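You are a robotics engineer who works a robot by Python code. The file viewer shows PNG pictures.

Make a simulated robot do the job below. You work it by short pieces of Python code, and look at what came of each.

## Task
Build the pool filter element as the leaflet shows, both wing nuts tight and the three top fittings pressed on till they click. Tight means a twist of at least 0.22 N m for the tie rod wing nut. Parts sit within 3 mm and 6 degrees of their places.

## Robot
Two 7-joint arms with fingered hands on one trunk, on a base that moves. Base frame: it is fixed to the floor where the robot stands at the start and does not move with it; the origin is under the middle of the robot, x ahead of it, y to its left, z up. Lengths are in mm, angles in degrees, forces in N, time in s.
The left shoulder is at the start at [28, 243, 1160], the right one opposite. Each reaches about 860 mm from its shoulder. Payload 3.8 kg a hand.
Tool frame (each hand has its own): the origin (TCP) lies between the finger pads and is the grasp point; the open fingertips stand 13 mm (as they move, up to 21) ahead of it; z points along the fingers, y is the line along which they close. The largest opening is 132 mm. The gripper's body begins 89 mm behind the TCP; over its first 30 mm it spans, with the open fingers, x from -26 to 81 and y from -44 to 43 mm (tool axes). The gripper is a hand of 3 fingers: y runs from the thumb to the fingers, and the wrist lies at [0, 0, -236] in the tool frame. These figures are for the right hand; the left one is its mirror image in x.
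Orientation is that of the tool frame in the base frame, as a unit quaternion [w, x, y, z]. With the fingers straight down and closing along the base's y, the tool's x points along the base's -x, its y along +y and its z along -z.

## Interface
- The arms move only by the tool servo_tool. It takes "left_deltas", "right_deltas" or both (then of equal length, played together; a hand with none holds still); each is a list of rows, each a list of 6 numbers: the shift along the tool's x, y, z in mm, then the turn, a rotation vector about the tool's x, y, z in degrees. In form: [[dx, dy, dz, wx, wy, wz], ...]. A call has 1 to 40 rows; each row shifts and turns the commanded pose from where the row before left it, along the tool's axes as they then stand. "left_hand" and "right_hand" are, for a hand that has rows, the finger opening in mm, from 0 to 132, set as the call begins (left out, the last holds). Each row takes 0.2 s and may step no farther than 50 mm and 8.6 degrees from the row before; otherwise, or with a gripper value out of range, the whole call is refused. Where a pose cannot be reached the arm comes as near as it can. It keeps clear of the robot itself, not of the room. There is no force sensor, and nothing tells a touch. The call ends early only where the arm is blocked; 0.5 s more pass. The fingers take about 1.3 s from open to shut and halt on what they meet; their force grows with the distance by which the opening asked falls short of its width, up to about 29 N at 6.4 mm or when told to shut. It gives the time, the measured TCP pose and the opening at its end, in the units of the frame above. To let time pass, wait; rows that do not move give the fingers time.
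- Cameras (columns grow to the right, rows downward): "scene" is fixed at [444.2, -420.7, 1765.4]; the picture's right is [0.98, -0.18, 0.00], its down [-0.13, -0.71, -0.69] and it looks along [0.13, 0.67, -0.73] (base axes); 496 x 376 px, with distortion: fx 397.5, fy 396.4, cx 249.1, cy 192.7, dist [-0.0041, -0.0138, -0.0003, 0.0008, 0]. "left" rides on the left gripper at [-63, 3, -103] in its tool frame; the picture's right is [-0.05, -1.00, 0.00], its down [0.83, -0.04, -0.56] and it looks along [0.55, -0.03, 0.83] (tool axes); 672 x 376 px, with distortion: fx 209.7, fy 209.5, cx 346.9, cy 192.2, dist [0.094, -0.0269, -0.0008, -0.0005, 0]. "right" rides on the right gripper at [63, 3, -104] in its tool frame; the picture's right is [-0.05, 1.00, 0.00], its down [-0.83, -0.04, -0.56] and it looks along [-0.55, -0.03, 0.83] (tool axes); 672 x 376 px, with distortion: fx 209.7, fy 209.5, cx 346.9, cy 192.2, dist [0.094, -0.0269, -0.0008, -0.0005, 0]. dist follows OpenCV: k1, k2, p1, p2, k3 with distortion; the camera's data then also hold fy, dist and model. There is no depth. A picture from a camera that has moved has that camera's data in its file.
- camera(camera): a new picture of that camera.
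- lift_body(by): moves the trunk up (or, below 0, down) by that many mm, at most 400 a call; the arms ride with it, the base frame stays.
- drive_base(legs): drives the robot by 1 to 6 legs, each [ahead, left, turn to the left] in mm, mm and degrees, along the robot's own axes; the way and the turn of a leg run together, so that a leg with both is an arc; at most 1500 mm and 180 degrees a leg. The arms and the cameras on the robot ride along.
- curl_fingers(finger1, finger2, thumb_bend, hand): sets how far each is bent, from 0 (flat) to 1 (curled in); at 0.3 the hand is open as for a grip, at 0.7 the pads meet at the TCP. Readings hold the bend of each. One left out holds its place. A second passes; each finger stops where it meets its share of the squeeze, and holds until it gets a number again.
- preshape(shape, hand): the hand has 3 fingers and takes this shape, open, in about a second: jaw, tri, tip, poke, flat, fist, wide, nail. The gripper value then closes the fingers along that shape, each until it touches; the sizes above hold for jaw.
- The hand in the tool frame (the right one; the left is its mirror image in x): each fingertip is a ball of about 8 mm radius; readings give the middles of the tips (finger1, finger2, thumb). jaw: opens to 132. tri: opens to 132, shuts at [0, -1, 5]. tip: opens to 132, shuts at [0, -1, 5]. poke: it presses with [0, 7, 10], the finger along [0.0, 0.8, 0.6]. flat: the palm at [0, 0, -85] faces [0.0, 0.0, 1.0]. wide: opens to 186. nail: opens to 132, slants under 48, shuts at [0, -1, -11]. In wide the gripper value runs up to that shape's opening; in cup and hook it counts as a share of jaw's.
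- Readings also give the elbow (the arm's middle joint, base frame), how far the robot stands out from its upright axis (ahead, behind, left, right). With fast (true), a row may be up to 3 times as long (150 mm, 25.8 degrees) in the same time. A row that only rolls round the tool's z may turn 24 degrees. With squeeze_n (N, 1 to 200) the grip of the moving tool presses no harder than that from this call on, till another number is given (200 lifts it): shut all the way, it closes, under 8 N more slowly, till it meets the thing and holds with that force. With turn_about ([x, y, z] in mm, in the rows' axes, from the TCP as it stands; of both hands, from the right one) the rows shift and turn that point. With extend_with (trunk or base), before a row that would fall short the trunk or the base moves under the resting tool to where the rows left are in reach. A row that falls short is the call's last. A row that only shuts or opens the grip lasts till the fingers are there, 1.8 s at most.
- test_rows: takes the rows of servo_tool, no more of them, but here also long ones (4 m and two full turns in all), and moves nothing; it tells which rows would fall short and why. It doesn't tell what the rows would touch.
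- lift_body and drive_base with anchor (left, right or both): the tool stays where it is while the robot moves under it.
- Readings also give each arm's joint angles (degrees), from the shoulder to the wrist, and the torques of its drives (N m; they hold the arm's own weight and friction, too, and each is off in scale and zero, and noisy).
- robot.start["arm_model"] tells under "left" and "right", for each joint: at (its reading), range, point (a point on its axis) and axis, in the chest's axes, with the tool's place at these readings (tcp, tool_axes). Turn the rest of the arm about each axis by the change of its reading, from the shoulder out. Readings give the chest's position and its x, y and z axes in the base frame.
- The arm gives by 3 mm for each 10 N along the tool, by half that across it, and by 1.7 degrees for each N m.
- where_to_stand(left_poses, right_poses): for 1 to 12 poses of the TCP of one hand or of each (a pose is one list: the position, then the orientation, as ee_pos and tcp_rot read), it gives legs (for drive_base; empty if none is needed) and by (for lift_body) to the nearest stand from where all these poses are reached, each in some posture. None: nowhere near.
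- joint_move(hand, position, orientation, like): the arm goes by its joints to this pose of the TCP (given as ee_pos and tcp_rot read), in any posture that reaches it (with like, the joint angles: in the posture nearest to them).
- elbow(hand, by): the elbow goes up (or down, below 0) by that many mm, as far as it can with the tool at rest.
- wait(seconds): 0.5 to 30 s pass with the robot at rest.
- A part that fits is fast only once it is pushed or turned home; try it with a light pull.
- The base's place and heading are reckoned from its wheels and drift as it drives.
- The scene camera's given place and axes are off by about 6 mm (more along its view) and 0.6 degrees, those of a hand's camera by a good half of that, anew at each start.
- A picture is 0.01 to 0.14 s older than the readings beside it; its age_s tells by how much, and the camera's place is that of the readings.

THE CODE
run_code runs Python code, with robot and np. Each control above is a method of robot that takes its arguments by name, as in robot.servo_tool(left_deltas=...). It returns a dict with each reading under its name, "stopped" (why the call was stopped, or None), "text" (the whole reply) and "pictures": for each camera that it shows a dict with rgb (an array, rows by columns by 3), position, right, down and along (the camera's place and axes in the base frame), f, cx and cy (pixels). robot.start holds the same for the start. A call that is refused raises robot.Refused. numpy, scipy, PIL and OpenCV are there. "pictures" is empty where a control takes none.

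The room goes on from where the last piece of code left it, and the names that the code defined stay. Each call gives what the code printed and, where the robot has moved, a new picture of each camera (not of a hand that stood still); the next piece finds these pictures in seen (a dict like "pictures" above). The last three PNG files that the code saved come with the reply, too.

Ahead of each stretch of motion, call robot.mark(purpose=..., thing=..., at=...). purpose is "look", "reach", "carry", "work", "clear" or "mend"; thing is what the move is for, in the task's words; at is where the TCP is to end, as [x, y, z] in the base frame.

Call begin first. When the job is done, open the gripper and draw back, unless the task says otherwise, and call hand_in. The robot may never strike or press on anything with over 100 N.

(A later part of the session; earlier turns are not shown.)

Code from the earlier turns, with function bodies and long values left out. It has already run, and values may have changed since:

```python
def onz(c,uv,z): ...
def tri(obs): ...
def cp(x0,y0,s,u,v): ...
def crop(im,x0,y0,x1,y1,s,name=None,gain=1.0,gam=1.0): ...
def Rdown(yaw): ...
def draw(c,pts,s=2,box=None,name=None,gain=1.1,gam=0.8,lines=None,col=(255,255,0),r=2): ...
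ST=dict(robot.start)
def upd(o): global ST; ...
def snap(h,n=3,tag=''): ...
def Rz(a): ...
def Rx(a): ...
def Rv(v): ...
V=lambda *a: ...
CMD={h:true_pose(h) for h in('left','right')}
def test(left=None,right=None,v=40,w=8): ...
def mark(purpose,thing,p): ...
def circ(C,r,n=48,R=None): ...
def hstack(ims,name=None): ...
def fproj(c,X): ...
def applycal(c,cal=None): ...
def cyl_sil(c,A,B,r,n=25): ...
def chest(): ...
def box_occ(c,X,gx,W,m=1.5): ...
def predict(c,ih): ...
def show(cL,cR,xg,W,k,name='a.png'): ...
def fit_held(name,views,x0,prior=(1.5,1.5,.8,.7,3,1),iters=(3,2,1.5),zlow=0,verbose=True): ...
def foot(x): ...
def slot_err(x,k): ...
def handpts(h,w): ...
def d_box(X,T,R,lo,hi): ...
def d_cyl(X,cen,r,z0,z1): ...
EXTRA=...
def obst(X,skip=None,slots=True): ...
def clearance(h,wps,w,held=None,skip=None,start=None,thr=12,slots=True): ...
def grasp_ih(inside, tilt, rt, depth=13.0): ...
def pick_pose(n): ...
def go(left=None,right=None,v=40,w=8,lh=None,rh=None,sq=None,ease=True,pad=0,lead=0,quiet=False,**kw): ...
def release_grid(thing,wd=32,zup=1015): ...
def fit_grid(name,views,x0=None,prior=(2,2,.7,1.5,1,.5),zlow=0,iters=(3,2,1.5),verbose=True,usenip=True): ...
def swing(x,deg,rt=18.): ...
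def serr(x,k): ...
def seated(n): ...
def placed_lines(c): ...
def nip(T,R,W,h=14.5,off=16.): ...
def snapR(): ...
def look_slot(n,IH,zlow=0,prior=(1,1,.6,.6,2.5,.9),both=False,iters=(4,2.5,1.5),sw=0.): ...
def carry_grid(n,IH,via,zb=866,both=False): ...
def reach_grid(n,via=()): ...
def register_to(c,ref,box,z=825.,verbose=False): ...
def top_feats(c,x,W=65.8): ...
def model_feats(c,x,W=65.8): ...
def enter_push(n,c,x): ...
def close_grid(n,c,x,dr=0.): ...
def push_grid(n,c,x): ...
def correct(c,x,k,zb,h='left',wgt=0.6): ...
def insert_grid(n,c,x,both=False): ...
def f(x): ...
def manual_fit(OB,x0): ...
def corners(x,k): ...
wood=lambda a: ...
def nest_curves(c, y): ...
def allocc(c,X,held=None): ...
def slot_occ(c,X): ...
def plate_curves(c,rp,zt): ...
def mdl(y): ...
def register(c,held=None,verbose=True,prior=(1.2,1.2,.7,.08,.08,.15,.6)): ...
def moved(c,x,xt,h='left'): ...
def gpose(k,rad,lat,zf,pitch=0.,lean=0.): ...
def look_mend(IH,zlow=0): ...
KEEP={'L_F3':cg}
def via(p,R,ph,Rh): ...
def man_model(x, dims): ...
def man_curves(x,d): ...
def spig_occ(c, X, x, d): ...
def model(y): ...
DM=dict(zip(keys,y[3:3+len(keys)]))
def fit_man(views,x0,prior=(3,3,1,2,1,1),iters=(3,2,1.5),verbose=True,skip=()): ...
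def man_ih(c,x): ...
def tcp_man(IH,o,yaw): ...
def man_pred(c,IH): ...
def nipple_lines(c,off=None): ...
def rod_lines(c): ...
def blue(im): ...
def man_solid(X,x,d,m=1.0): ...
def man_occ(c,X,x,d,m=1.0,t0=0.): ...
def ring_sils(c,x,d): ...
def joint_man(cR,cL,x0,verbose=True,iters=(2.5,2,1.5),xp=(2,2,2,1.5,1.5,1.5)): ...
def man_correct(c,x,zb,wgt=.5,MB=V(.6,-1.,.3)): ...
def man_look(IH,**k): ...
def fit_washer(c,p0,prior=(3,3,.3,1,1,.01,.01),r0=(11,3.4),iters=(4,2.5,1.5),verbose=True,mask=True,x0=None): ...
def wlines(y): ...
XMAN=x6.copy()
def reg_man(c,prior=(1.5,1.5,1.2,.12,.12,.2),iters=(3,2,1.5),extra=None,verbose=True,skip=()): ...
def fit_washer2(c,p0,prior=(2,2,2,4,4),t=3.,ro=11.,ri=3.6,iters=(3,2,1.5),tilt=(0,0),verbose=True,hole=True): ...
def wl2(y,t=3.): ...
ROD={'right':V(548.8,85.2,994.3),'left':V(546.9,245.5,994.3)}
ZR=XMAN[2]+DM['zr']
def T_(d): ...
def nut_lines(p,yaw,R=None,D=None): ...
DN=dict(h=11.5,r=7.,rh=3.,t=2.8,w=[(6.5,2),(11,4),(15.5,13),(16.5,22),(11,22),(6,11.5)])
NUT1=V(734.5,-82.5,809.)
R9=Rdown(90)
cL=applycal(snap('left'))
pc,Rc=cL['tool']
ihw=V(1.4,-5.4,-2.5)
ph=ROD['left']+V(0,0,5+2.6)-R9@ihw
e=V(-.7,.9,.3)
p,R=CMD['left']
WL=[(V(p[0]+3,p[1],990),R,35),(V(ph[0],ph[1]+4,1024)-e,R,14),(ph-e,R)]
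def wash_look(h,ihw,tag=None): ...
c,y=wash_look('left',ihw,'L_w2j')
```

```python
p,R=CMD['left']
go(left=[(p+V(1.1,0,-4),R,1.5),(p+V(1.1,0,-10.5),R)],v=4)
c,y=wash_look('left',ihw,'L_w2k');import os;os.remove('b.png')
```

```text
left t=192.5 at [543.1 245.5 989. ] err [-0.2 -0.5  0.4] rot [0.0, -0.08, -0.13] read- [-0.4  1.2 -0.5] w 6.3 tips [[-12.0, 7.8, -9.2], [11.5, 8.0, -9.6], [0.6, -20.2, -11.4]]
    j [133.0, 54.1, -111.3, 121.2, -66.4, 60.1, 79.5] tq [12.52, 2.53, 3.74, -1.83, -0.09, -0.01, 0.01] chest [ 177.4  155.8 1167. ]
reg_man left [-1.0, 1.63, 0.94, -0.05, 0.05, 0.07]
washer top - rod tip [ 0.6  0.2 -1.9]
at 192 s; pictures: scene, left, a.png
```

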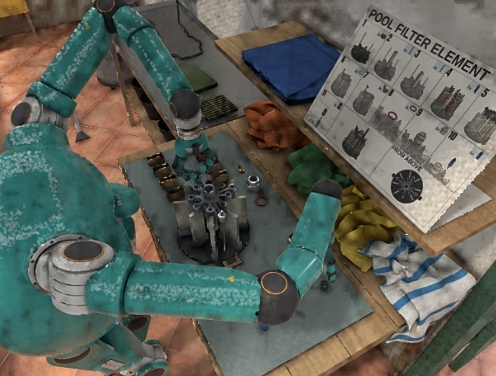

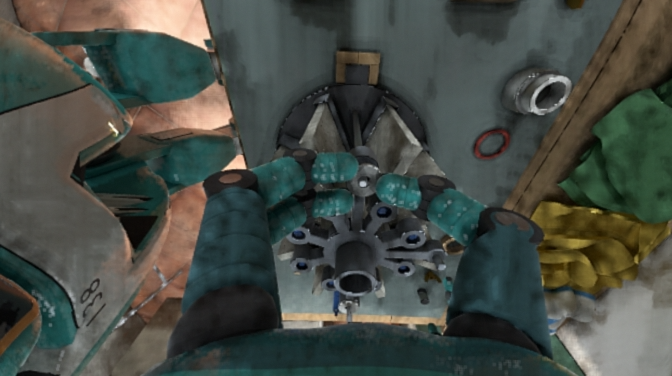

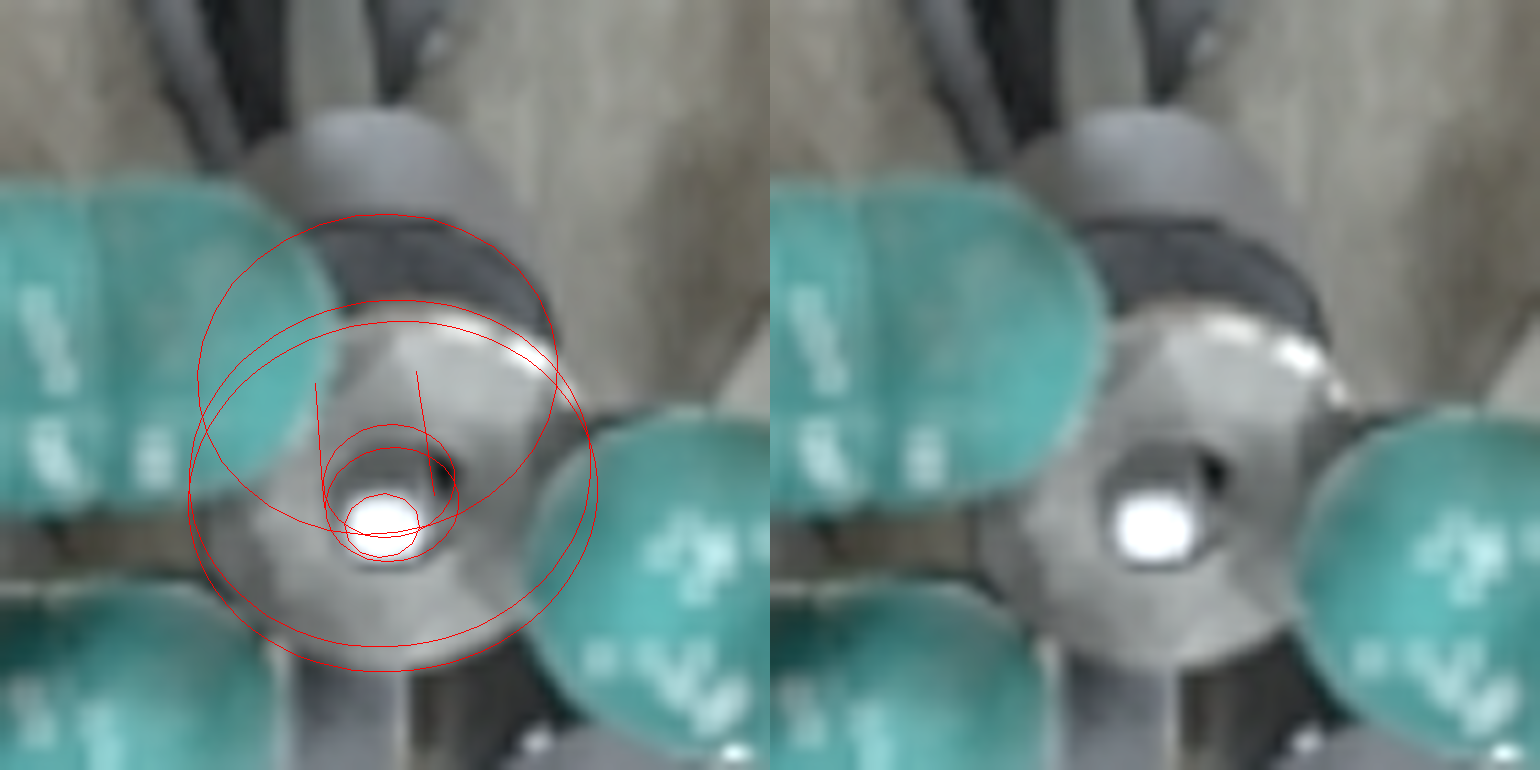

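```python
p,R=CMD['left']
go(left=[(p+V(-.3,0,-10.4),R)],v=6,quiet=True)
p,R=CMD['left'];mark('clear','washer',(p[0],p[1],1018))
go(left=[(V(p[0]+2,p[1],1018),R)],lh=36,sq=22,lead=3,v=20)
c=applycal(snap('left'));KEEP['L_w2l']=c;reg_man(c)
u=fproj(c,V(*ROD['left'][:2],ZR));b=(int(u[0])-35,int(u[1])-35,int(u[0])+35,int(u[1])+35)
hstack([draw(c,None,11,b,None,1.2,.8,lines=wl2(np.r_[ROD['left'][:2],ZR+2.6,0,0],2.6),col=(255,0,0)),crop(c['rgb'],*b,11,None,1.2,.8)],'a.png')
v=KEEP['L_F3'];u=fproj(v,V(747,368,820));b=(int(u[0])-45,max(0,int(u[1])-35),int(u[0])+45,int(u[1])+35);print(b)
draw(v,None,10,b,'b.png',1.6,.7,lines=nut_lines(V(747,368,809),90),col=(255,0,0));
v=KEEP['R_n1a'];u=fproj(v,NUT1+V(0,0,11));b=(int(u[0])-35,max(0,int(u[1])-35),int(u[0])+35,int(u[1])+35);print(b)
hstack([draw(v,None,11,b,None,2,.7,lines=nut_lines(NUT1,0),col=(255,0,0)),crop(v['rgb'],*b,11,None,2,.7)],'c.png')
```

```text
left t=195.7 at [ 546.1  246.8 1018.3] err [1.1 0.8 0.3] rot [-0.03, -0.05, -0.06] read- [-1.5 -0.5 -1.9] w 35.2 tips [[-12.5, 25.6, -11.3], [11.7, 26.5, -11.5], [-0.3, -28.5, -10.8]]
    j [134.9, 56.0, -108.9, 119.8, -62.8, 64.1, 77.0] tq [12.73, 2.18, 4.51, -2.85, 0.09, 0.11, 0.02] chest [ 177.6  155.9 1167. ]
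reg_man left [-1.42, 1.48, 0.97, -0.04, 0.06, -0.02]
(462, 0, 552, 66)
(317, 107, 387, 177)
at 196 s; pictures: scene, left, a.png, b.png, c.png
```

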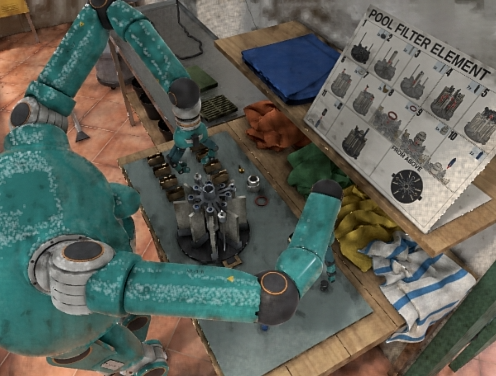

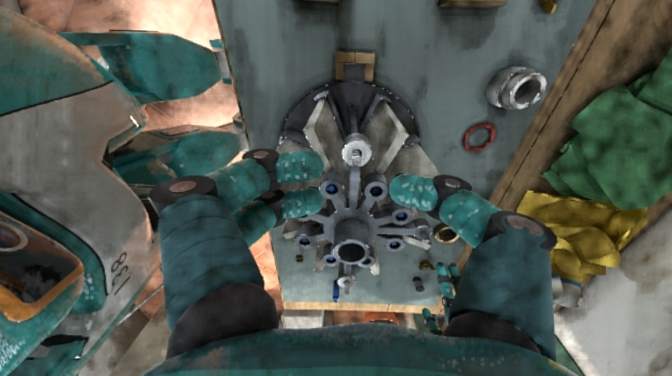

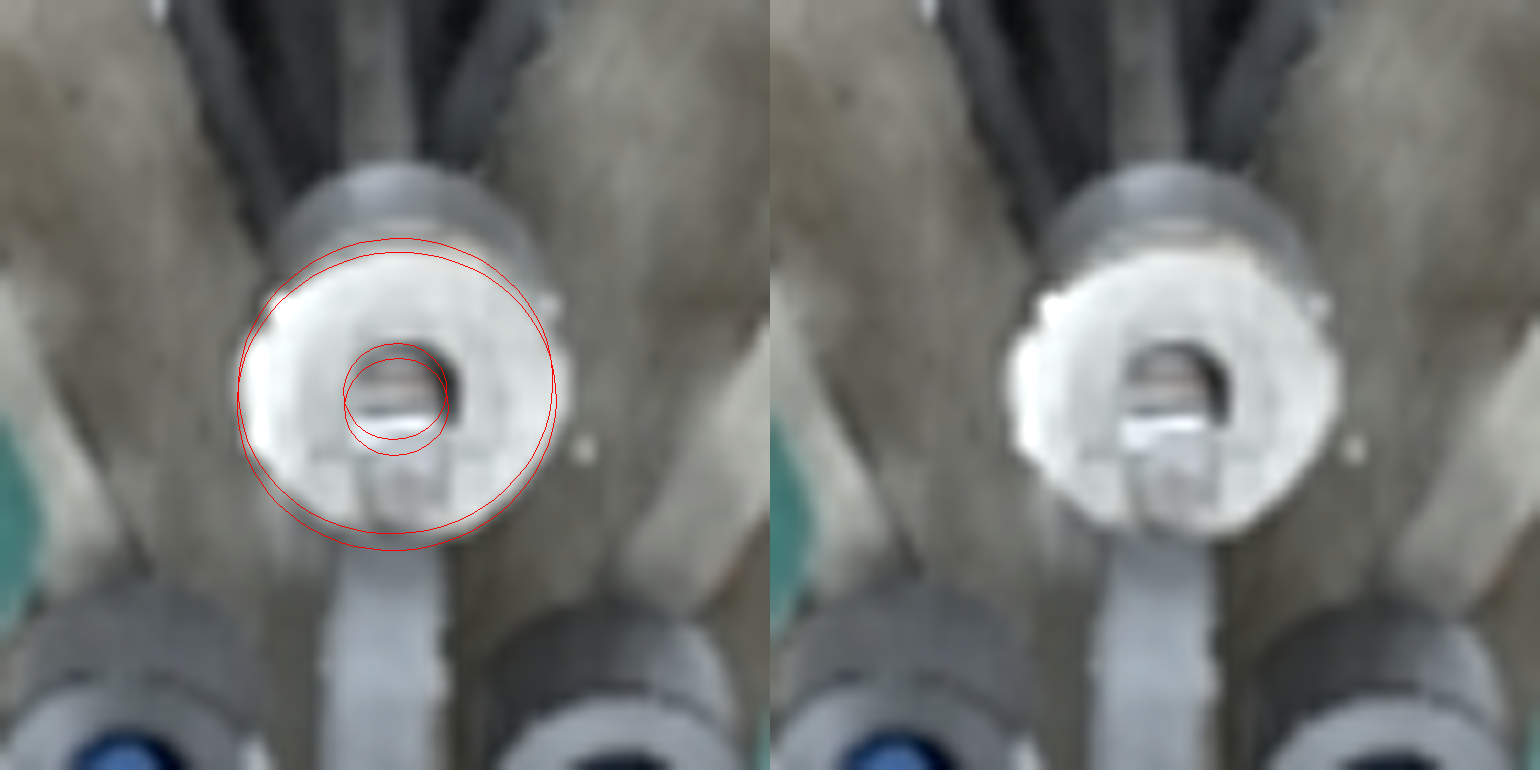

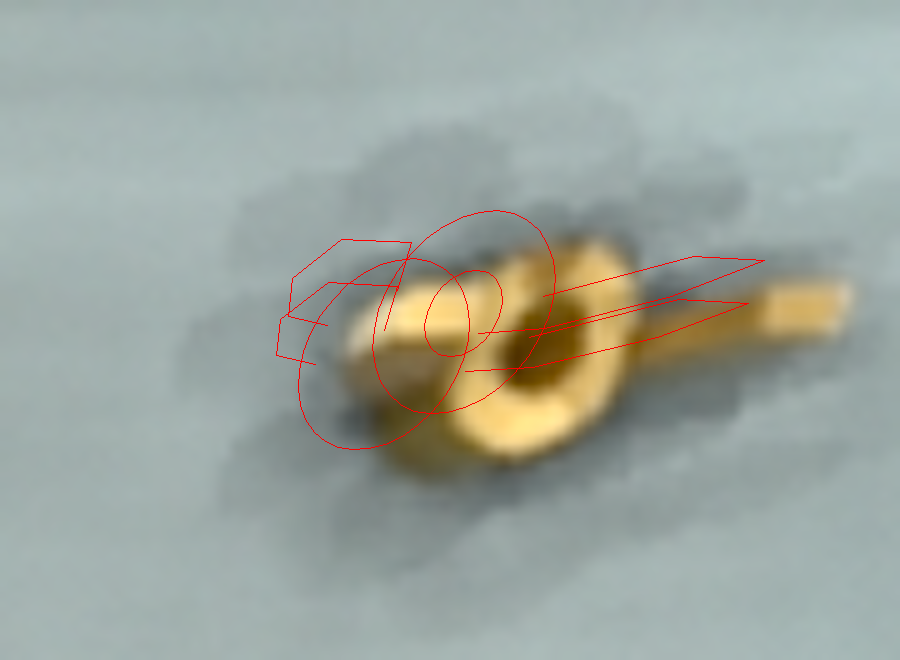

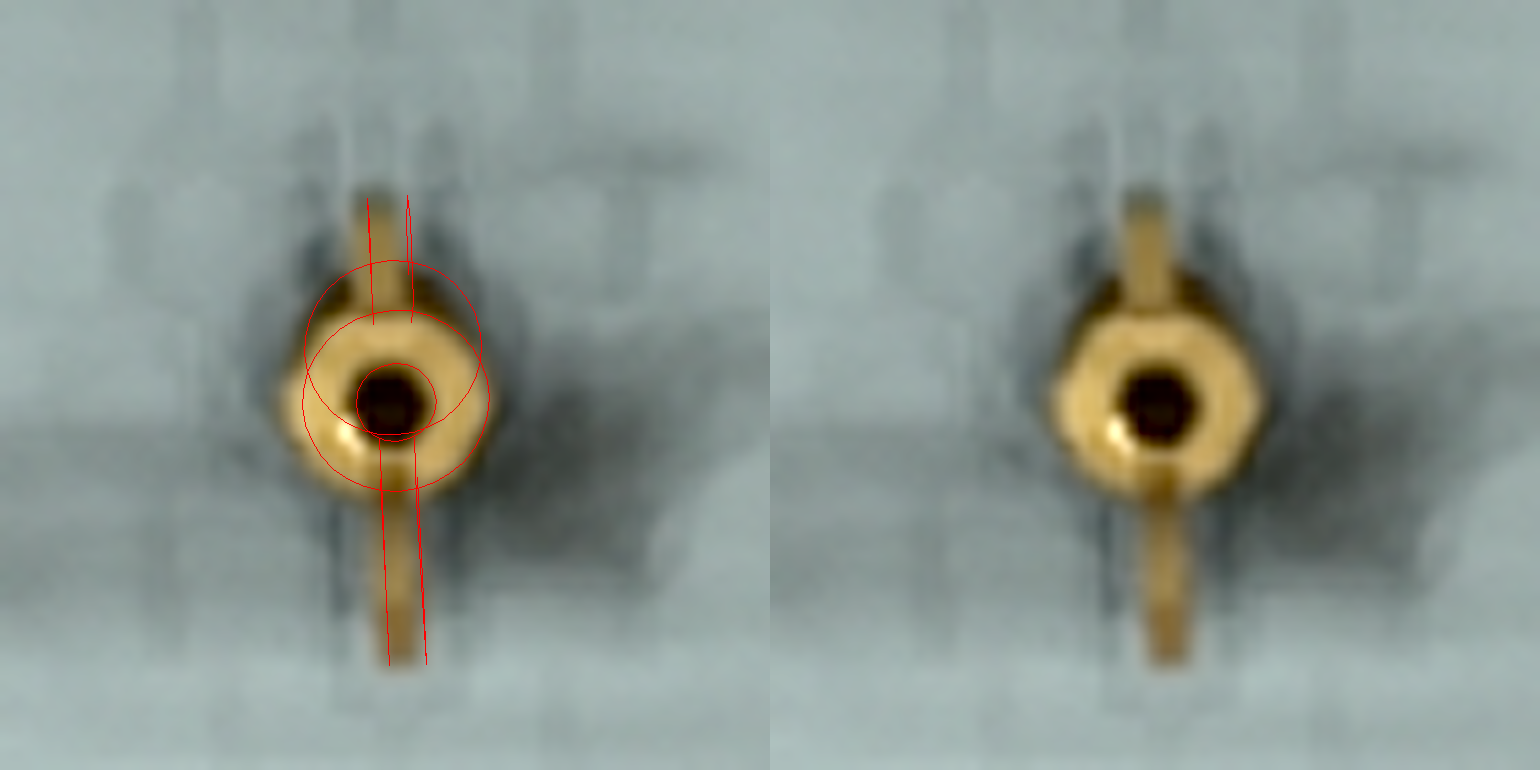

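```python
ims=[]
for k,P,hw,hh in (('R_man1',V(733,-145,828),58,40),('R_n1a',V(733,-145,828),29,40),('R_w1a',V(733,-145,828),29,40)):
    v=KEEP[k];u=fproj(v,P);b=(int(u[0])-hw,int(u[1])-hh,int(u[0])+hw,int(u[1])+hh);print(k,b)
    ims.append(crop(v['rgb'],*b,7,None,2.2,.7))
hstack(ims,'a.png')
ims=[]
for k,P,hw,hh in (('R_man1',V(536.6,-169,835),50,40),('R_w1h',V(536.6,-169,835),35,40),('L_w2l',V(536.6,-169,835),25,40)):
    v=KEEP[k];u=fproj(v,P);b=(int(u[0])-hw,int(u[1])-hh,int(u[0])+hw,int(u[1])+hh);print(k,b)
    ims.append(crop(v['rgb'],*b,7,None,1.8,.7))
hstack(ims,'b.png')
```

```text
R_man1 (8, 55, 124, 135)
R_n1a (244, 108, 302, 188)
R_w1a (414, 157, 472, 237)
R_man1 (420, 47, 520, 127)
R_w1h (102, 65, 172, 145)
L_w2l (311, 249, 361, 329)
at 196 s; pictures: a.png, b.png
```

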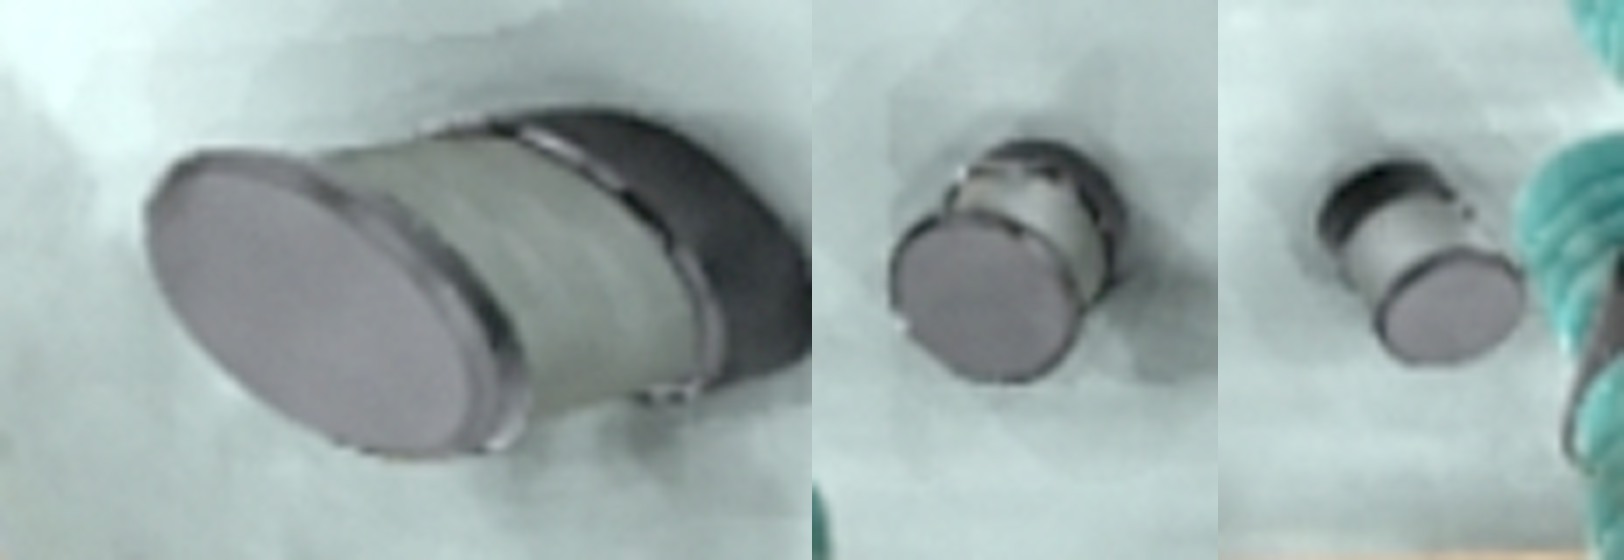

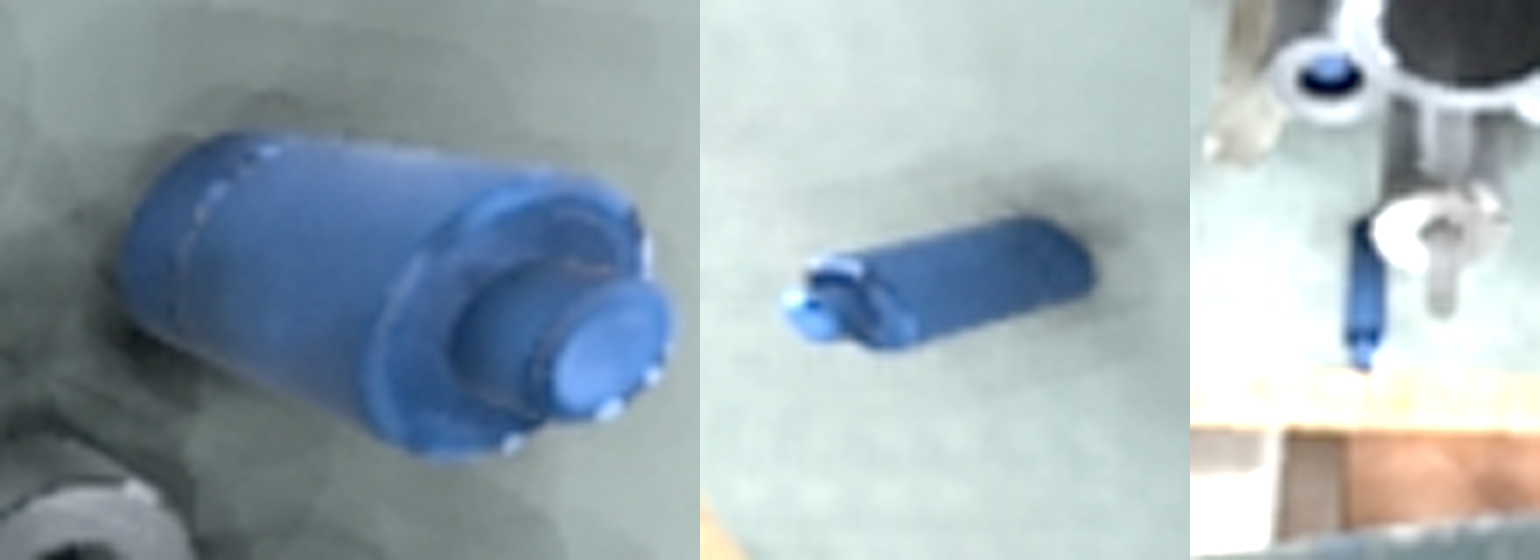

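```python
a,b_,c_=KEEP['R_man1'],KEEP['R_n1a'],KEEP['R_w1a']
capT,r_=tri([(a,cp(8,55,7,312,310)),(b_,cp(244,108,7,985-812,303)),(c_,cp(414,157,7,1452-1218,310))]);print(capT,r_)
tubT,r_=tri([(a,cp(420,47,7,608,355)),(KEEP['R_w1h'],cp(102,65,7,805-700,315)),(KEEP['L_w2l'],cp(311,249,7,1364-1190,358))]);print(tubT,r_)
def stack_lines(c,p,prof,R=np.eye(3),n=33):
    # prof: list of (z0,z1,r)
    L=[]
    for z0,z1,r in prof:
        A=p+R[:,2]*z0;B=p+R[:,2]*z1;L+=cyl_sil(c,A,B,r,12)+[circ(A,r,n,R),circ(B,r,n,R)]
    return L
CAPP=[(0,8,9.5),(8,29,8.5),(29,31,9.5)];TUBP=[(0,44,7.3),(44,54,3.3)]
CAP=V(capT[0],capT[1],capT[2]-31);TUB=V(tubT[0],tubT[1],tubT[2]-54);print(CAP,TUB)
hstack([draw(v,None,7,b,None,2.2,.7,lines=stack_lines(v,CAP,CAPP),col=(255,0,0)) for v,b in ((a,(8,55,128,135)),(b_,(244,108,302,188)),(c_,(414,157,472,237)))],'a.png')
hstack([draw(v,None,7,b,None,1.8,.7,lines=stack_lines(v,TUB,TUBP),col=(255,0,0)) for v,b in ((a,(420,47,520,127)),(KEEP['R_w1h'],(102,65,172,145)),(KEEP['L_w2l'],(311,249,361,329)))],'b.png')
```

```text
[ 730.5 -145.7  837.2] [0.8, 0.9, 0.5]
[ 536.  -169.4  860.4] [1.1, 1.4, 0.6]
[ 730.5 -145.7  806.2] [ 536.  -169.4  806.4]
at 196 s; pictures: a.png, b.png
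```

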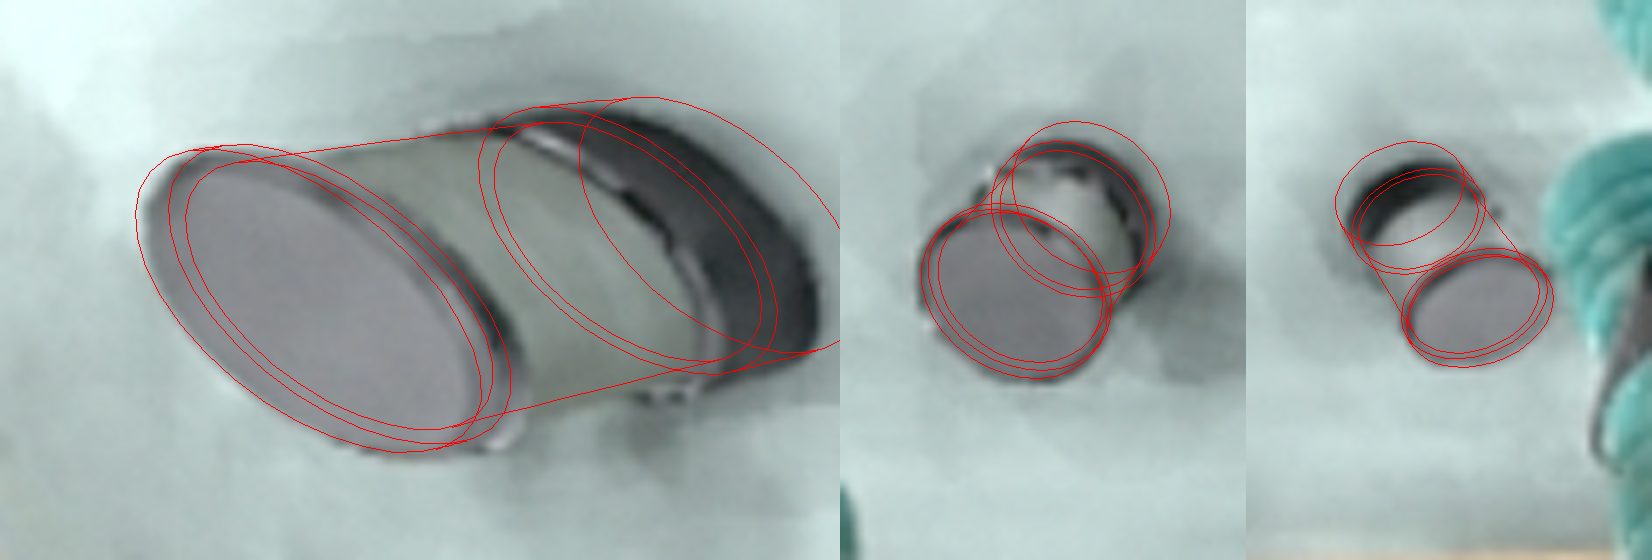

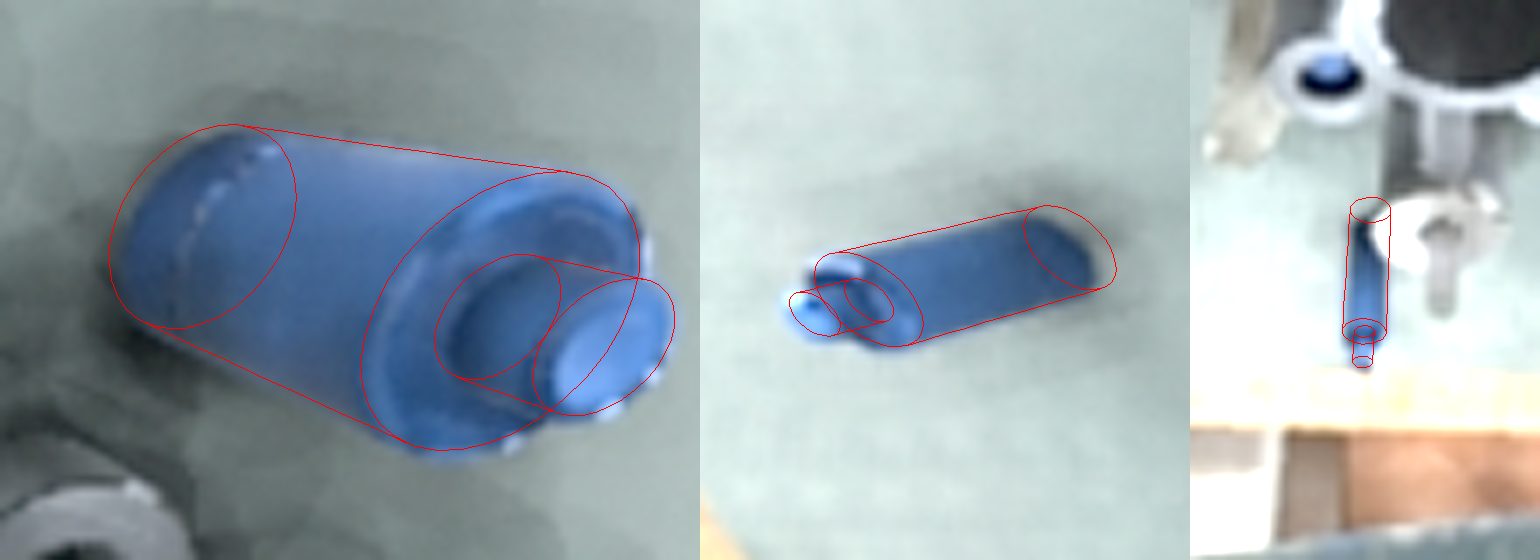

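```python
CAP=V(730.5,-145.7,810.2);TUB=V(536.0,-169.4,810.2)
CAPP=[(0,9.5,9.6),(9.5,25,8.6),(25,27,9.7)];TUBP=[(0,40.2,7.5),(40.2,50.2,3.3)]
EXTRA['cap']=(V(*CAP[:2],0),9.8,809,837.5);EXTRA['tube']=(V(*TUB[:2],0),7.6,809,860.5)
DN.update(r=7.4,t=3.)
NUT2=V(744.5,364,810);mark('reach','tie rod wing nut',NUT2+V(0,0,13))
WL=[(V(590,285,1025),R9,40),(V(715,364,885),R9)]
b=clearance('left',WL,36,thr=30);assert min(b.values())>5
go(left=WL,v=45)
upd(robot.preshape(shape='jaw',hand='left'));KEEP['L_n2a']=applycal(snap('left'))
NUT1=V(734.5,-83.1,810);Rn=Rdown(.5);tg=NUT1+V(0,0,13.6)-Rn@V(0,2.3,0);e=V(.7,-.4,0)
b=clearance('right',[(tg,Rn)],30,thr=30)
mark('reach','tie rod wing nut',tg)
go(right=[(V(tg[0],tg[1],860)-e,Rn,8),(tg-e,Rn)],rh=30,v=12,lead=2)
c=applycal(snap('right'));KEEP['R_n1b']=c
u=fproj(c,NUT1+V(0,0,11));b=(int(u[0])-55,int(u[1])-45,int(u[0])+55,int(u[1])+45)
hstack([draw(c,None,7,b,None,2,.7,lines=nut_lines(NUT1,.5),col=(255,0,0)),crop(c['rgb'],*b,7,None,2,.7)],'a.png');print(b)
```

```text
clear: {'hand-rodL': 13.3}
left t=197.7 at [714.7 363.3 883.6] err [-0.3 -0.7 -1.4] rot [-0.09, -0.04, -0.08] read- [ 1.2  1.8 -0.2] w 35.2 tips [[-12.5, 25.6, -11.3], [11.7, 26.5, -11.5], [-0.3, -28.5, -10.8]]
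    j [112.3, 53.5, -115.2, 84.9, -67.1, 59.7, 43.4] tq [16.67, 4.49, 3.97, -1.66, -0.09, -0.06, 0.05] chest [ 178.1  155.2 1165.3]
clear: {'hand-cap': 5.2, 'hand-shelf': 19.4}
right t=202.8 at [734.7 -86.7 826. ] err [ 0.9 -1.7  2.4] rot [-0.09, -0.06, -0.29] read- [ 0.   1.7 -0.6] w 29.4 tips [[12.4, 22.2, 5.3], [-10.6, 21.8, 5.3], [0.3, -23.8, 4.5]]
    j [80.3, 52.9, -72.4, 76.0, 84.5, -78.9, -50.1] tq [13.1, 6.84, 5.18, -0.19, -0.13, 0.02, 0.06] chest [ 178.1  156.5 1165.3]
(300, 133, 410, 223)
at 203 s; pictures: scene, right, left, a.png
```

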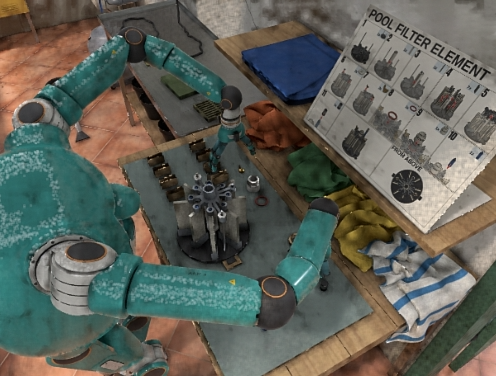

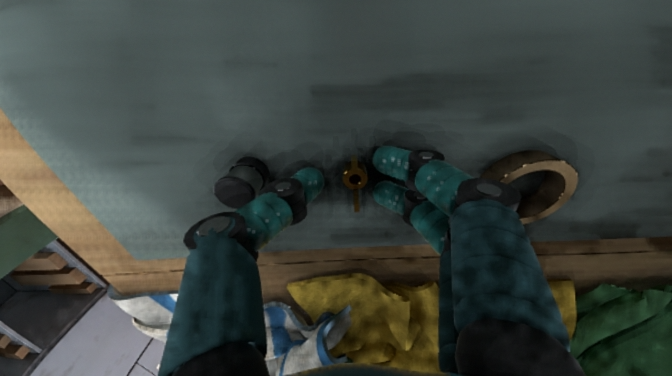

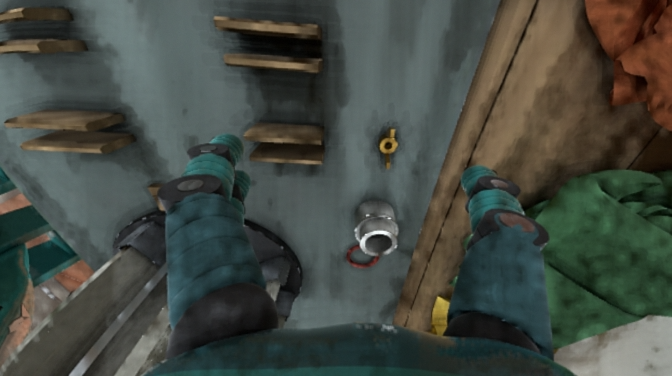

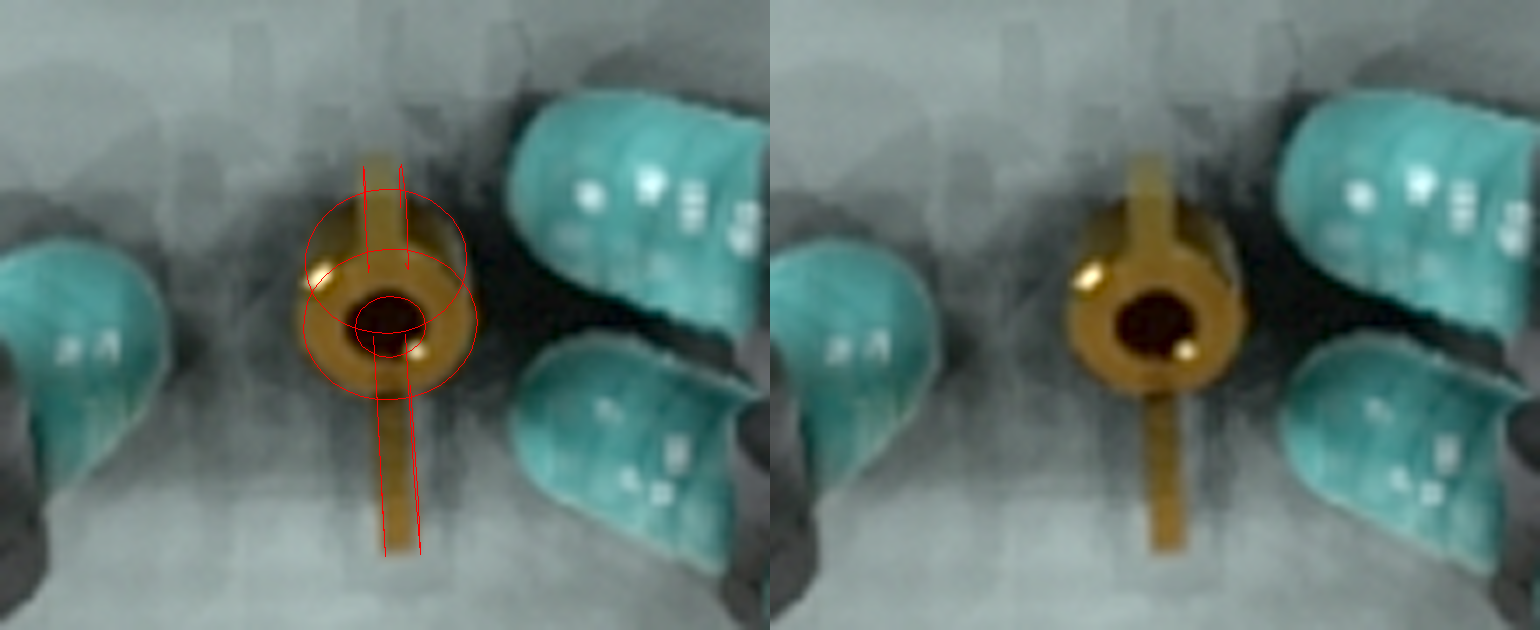

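```python
p,R=CMD['right']
go(right=[(p+V(0,.6,1.9),R)],rh=0,sq=14,pad=6,v=10)
c=applycal(snap('right'));KEEP['R_n1c']=c
hstack([draw(c,None,7,b,None,2,.7,lines=nut_lines(NUT1,.5),col=(255,0,0)),crop(c['rgb'],*b,7,None,2,.7)],'a.png')
```

```text
right t=204.7 at [736.  -84.5 826.7] err [ 2.2 -0.1  1.2] rot [-0.08, -0.13, -0.29] read- [-0.2  0.1 -0.7] w 5.7 tips [[11.9, 11.7, 5.2], [-11.9, 7.3, 5.3], [0.6, -11.7, 3.6]]
    j [80.4, 52.9, -72.4, 76.1, 84.4, -78.9, -49.9] tq [14.17, 7.15, 6.29, -0.51, 0.12, -0.24, -0.04] chest [ 178.2  156.  1166.5]
at 205 s; pictures: scene, right, a.png
```

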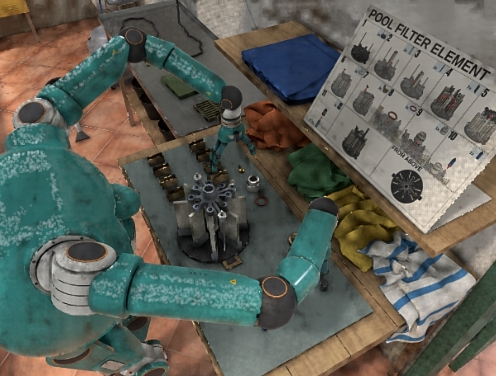

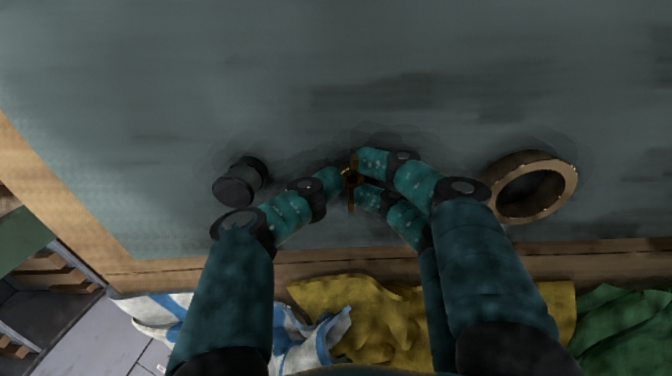

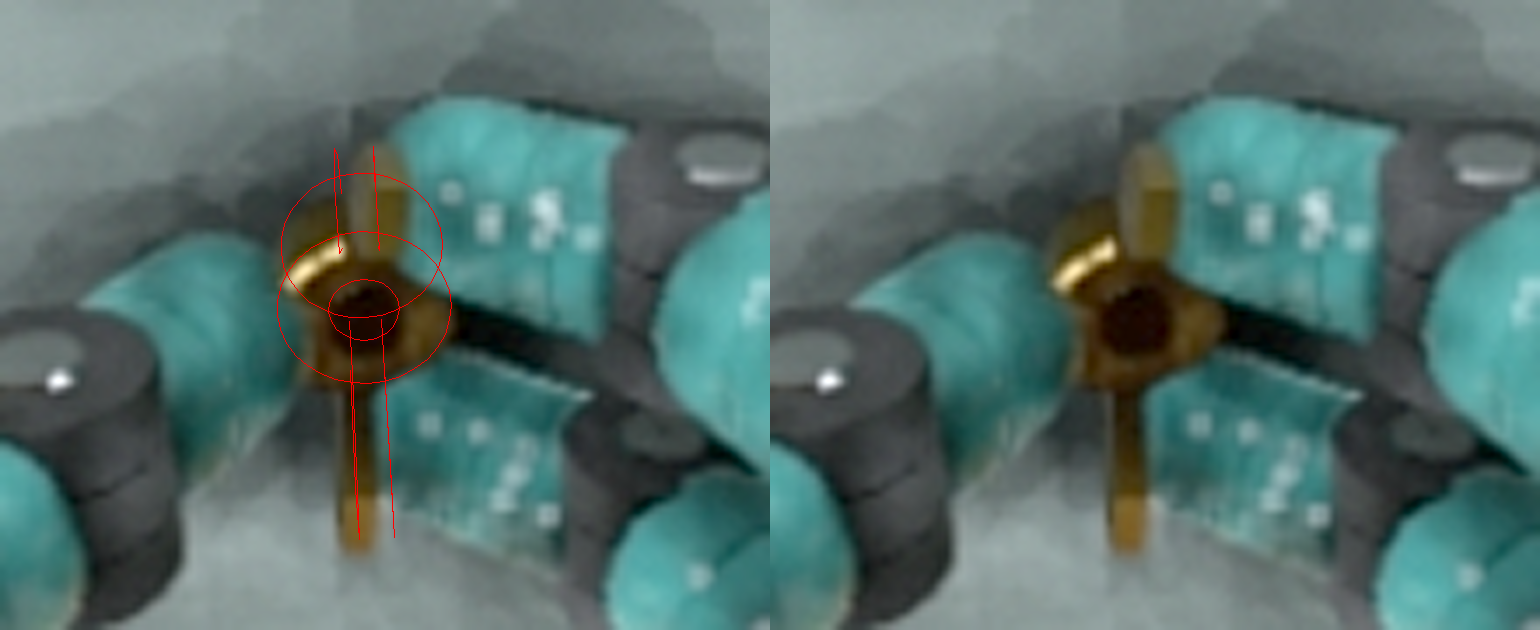

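```python
pc,Rc=c['tool'];top=onz(c,cp(300,133,7,367,318),821.4);print((top-pc)@Rc)
for u in ((357,553),(358,495),(385,187),(378,143)): print(u,np.round((onz(c,cp(300,133,7,*u),832)-top)@Rc,1))
ihn=(top-pc)@Rc+V(0,-.6,11.3)
Rs=Rdown(163);ph=ROD['right']+V(0,0,6)-Rs@ihn;e=V(1.0,-1.2,0)
p,R=CMD['right']
WR=[(V(p[0]-3,p[1]+2,868),R,16),(V(660,-40,985),Rdown(70),45),(V(ph[0]+4,ph[1]-8,1040)-e,Rdown(155),14),(ph-e,Rs)]
bb=clearance('right',WR,10,thr=25)
o=test(right=WR,v=40,w=8.4)
assert 'every row' in o['text'] and min(bb.values())>2
mark('carry','tie rod wing nut',ph-V(0,0,8))
go(right=WR,v=40,w=8.4)
print([l for l in ST['text'].split('\n') if 'allow' in l])
c=applycal(snap('right'));KEEP['R_n1d']=c;reg_man(c)
pc,Rc=c['tool'];pc=pc+c['dv'][:3];nb=pc+Rc@ihn;print(nb-ROD['right'])
u=fproj(c,nb+V(0,0,6));b=(int(u[0])-35,int(u[1])-45,int(u[0])+35,int(u[1])+35);t=ROD['right']
L=nut_lines(nb,0,Rc@Rx(3)@Rz(7)@Rx(180))+wl2(np.r_[t[:2],ZR+2.6,0,0])[:1]+cyl_sil(c,V(t[0],t[1],ZR+2.6),V(t[0],t[1],992),3,5)+[circ(t,2,13)]
hstack([draw(c,None,10,b,None,1.8,.7,lines=L,col=(255,0,0)),crop(c['rgb'],*b,10,None,1.8,.7)],'a.png');print(b)
```

```text
[0.7 1.6 5.3]
(357, 553) [-17.1  -1.9 -10.6]
(358, 495) [-10.9  -1.5 -10.6]
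(385, 187) [ 17.    1.9 -10.6]
(378, 143) [ 20.4   1.5 -10.6]
clear: {'hand-rodR': 11.7, 'hand-cap': 12.7, 'hand-shelf': 24.7}
22 rows: every row is in reach
right fingertips at the last pose, as now bent (base frame): [[509.0, 237.0, 1012.0], [485.0, 240.0, 1012.0], [496.0, 260.0, 1013.0]]
right t=209.6 at [ 547.5   86.2 1016.6] err [ 0.  -1.3 -0.4] rot [-0.14, 0.11, -0.09] read- [0.3 2.2 1.8] w 4.6 tips [[11.9, 11.7, 5.2], [-11.9, 7.3, 5.3], [0.6, -11.7, 3.6]]
    j [97.5, 49.1, -60.6, 117.3, 98.9, -98.9, -162.6] tq [12.55, 4.93, 6.95, -1.44, 0.11, -0.09, 0.04] chest [ 179.3  155.1 1163.8]
["right joints allow a turn about the tool's z of: [340.0, -10.0]"]
reg_man right [0.85, 0.38, 1.89, 0.02, -0.05, 0.07]
[-0.2  0.2  7.5]
(315, 128, 385, 208)
at 210 s; pictures: scene, right, a.png
```

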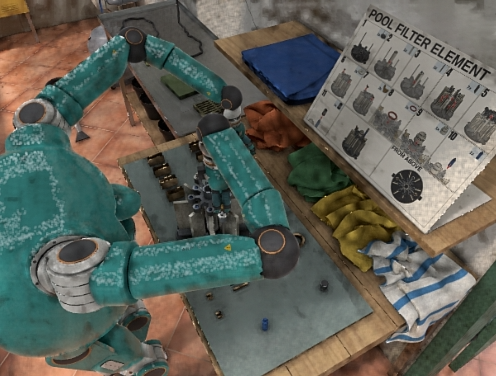

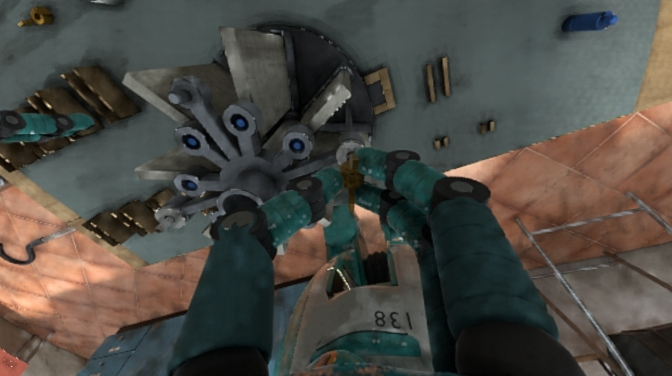

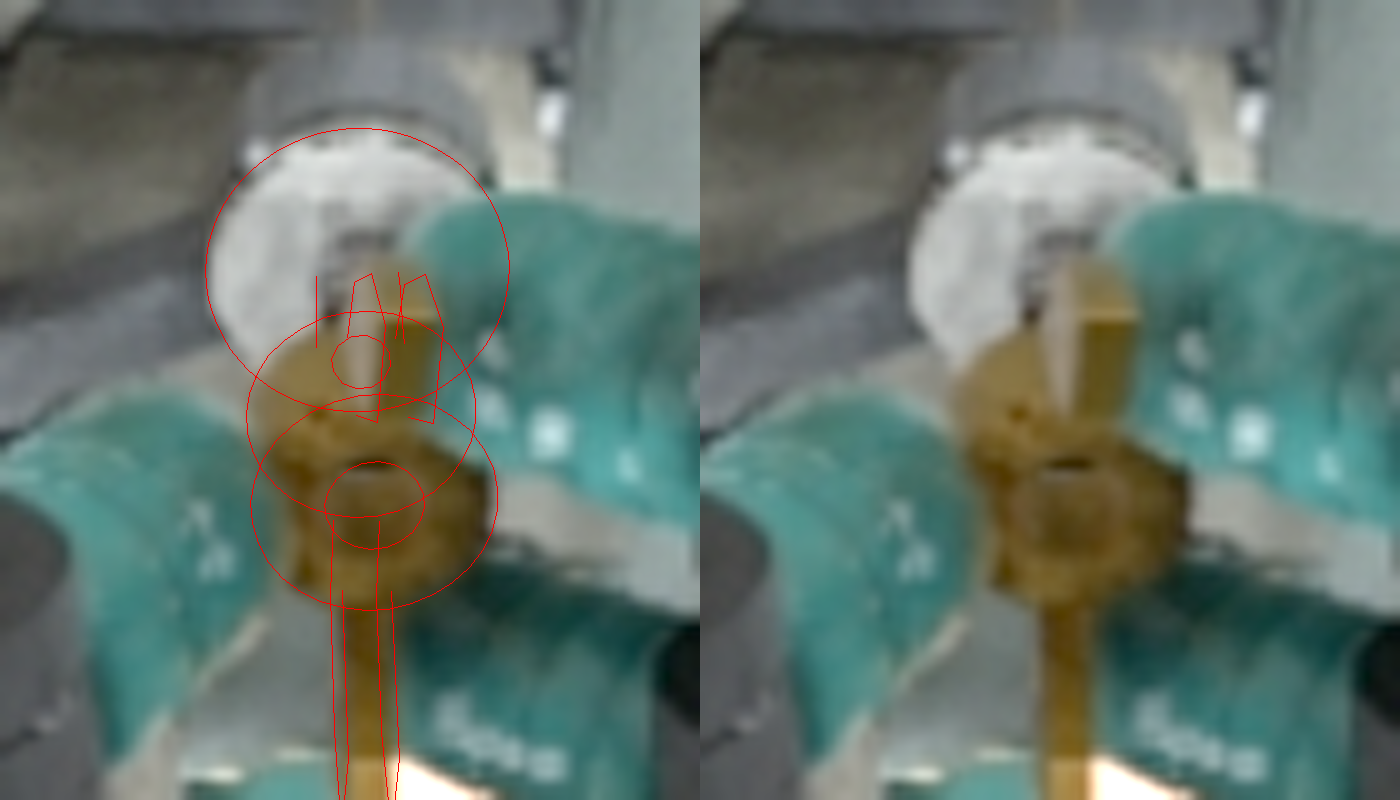

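```python
def nut_look(h,ihn,tag=None,yaw=7,tilt=3,name='a.png'):
    c=applycal(snap(h));reg_man(c)
    pc,Rc=c['tool'];pc=pc+c['dv'][:3];Rc=Rv(c['dv'][3:])@Rc;nb=pc+Rc@ihn;t=ROD[h]
    print('nut bottom (if not slipped) - rod tip',np.round(nb-t,2),' above washer',round(nb[2]-ZR-2.6,1))
    u=fproj(c,nb+V(0,0,6));b=(int(u[0])-35,int(u[1])-40,int(u[0])+35,int(u[1])+45)
    L=nut_lines(nb,0,Rc@Rx(tilt)@Rz(yaw)@Rx(180))+wl2(np.r_[t[:2],ZR+2.6,0,0])[:1]+[circ(t,2,13)]
    hstack([draw(c,None,10,b,None,1.8,.7,lines=L,col=(255,0,0)),crop(c['rgb'],*b,10,None,1.8,.7)],name);print(b)
    if tag: KEEP[tag]=c
    return c
p,R=CMD['right']
go(right=[(p+V(.2,-.2,-12),R)],v=4)
c=nut_look('right',ihn,'R_n1e')
```

```text
right t=211.0 at [ 547.7   85.6 1005. ] err [ 0.  -1.8  0.1] rot [-0.08, 0.16, 0.01] read- [ 0.4  2.1 -0.1] w 5.3 tips [[11.8, 10.2, 5.4], [-11.9, 7.3, 5.3], [0.6, -11.7, 3.6]]
    j [97.1, 49.2, -62.4, 117.8, 97.9, -97.3, -162.6] tq [12.59, 5.07, 6.93, -1.02, -0.08, -0.07, 0.01] chest [ 179.4  155.1 1163.7]
reg_man right [0.53, 1.16, 1.71, -0.12, 0.01, -0.08]
nut bottom (if not slipped) - rod tip [-0.3  0.3 -4.2]  above washer 9.9
(315, 133, 385, 218)
at 211 s; pictures: scene, right, a.png
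```

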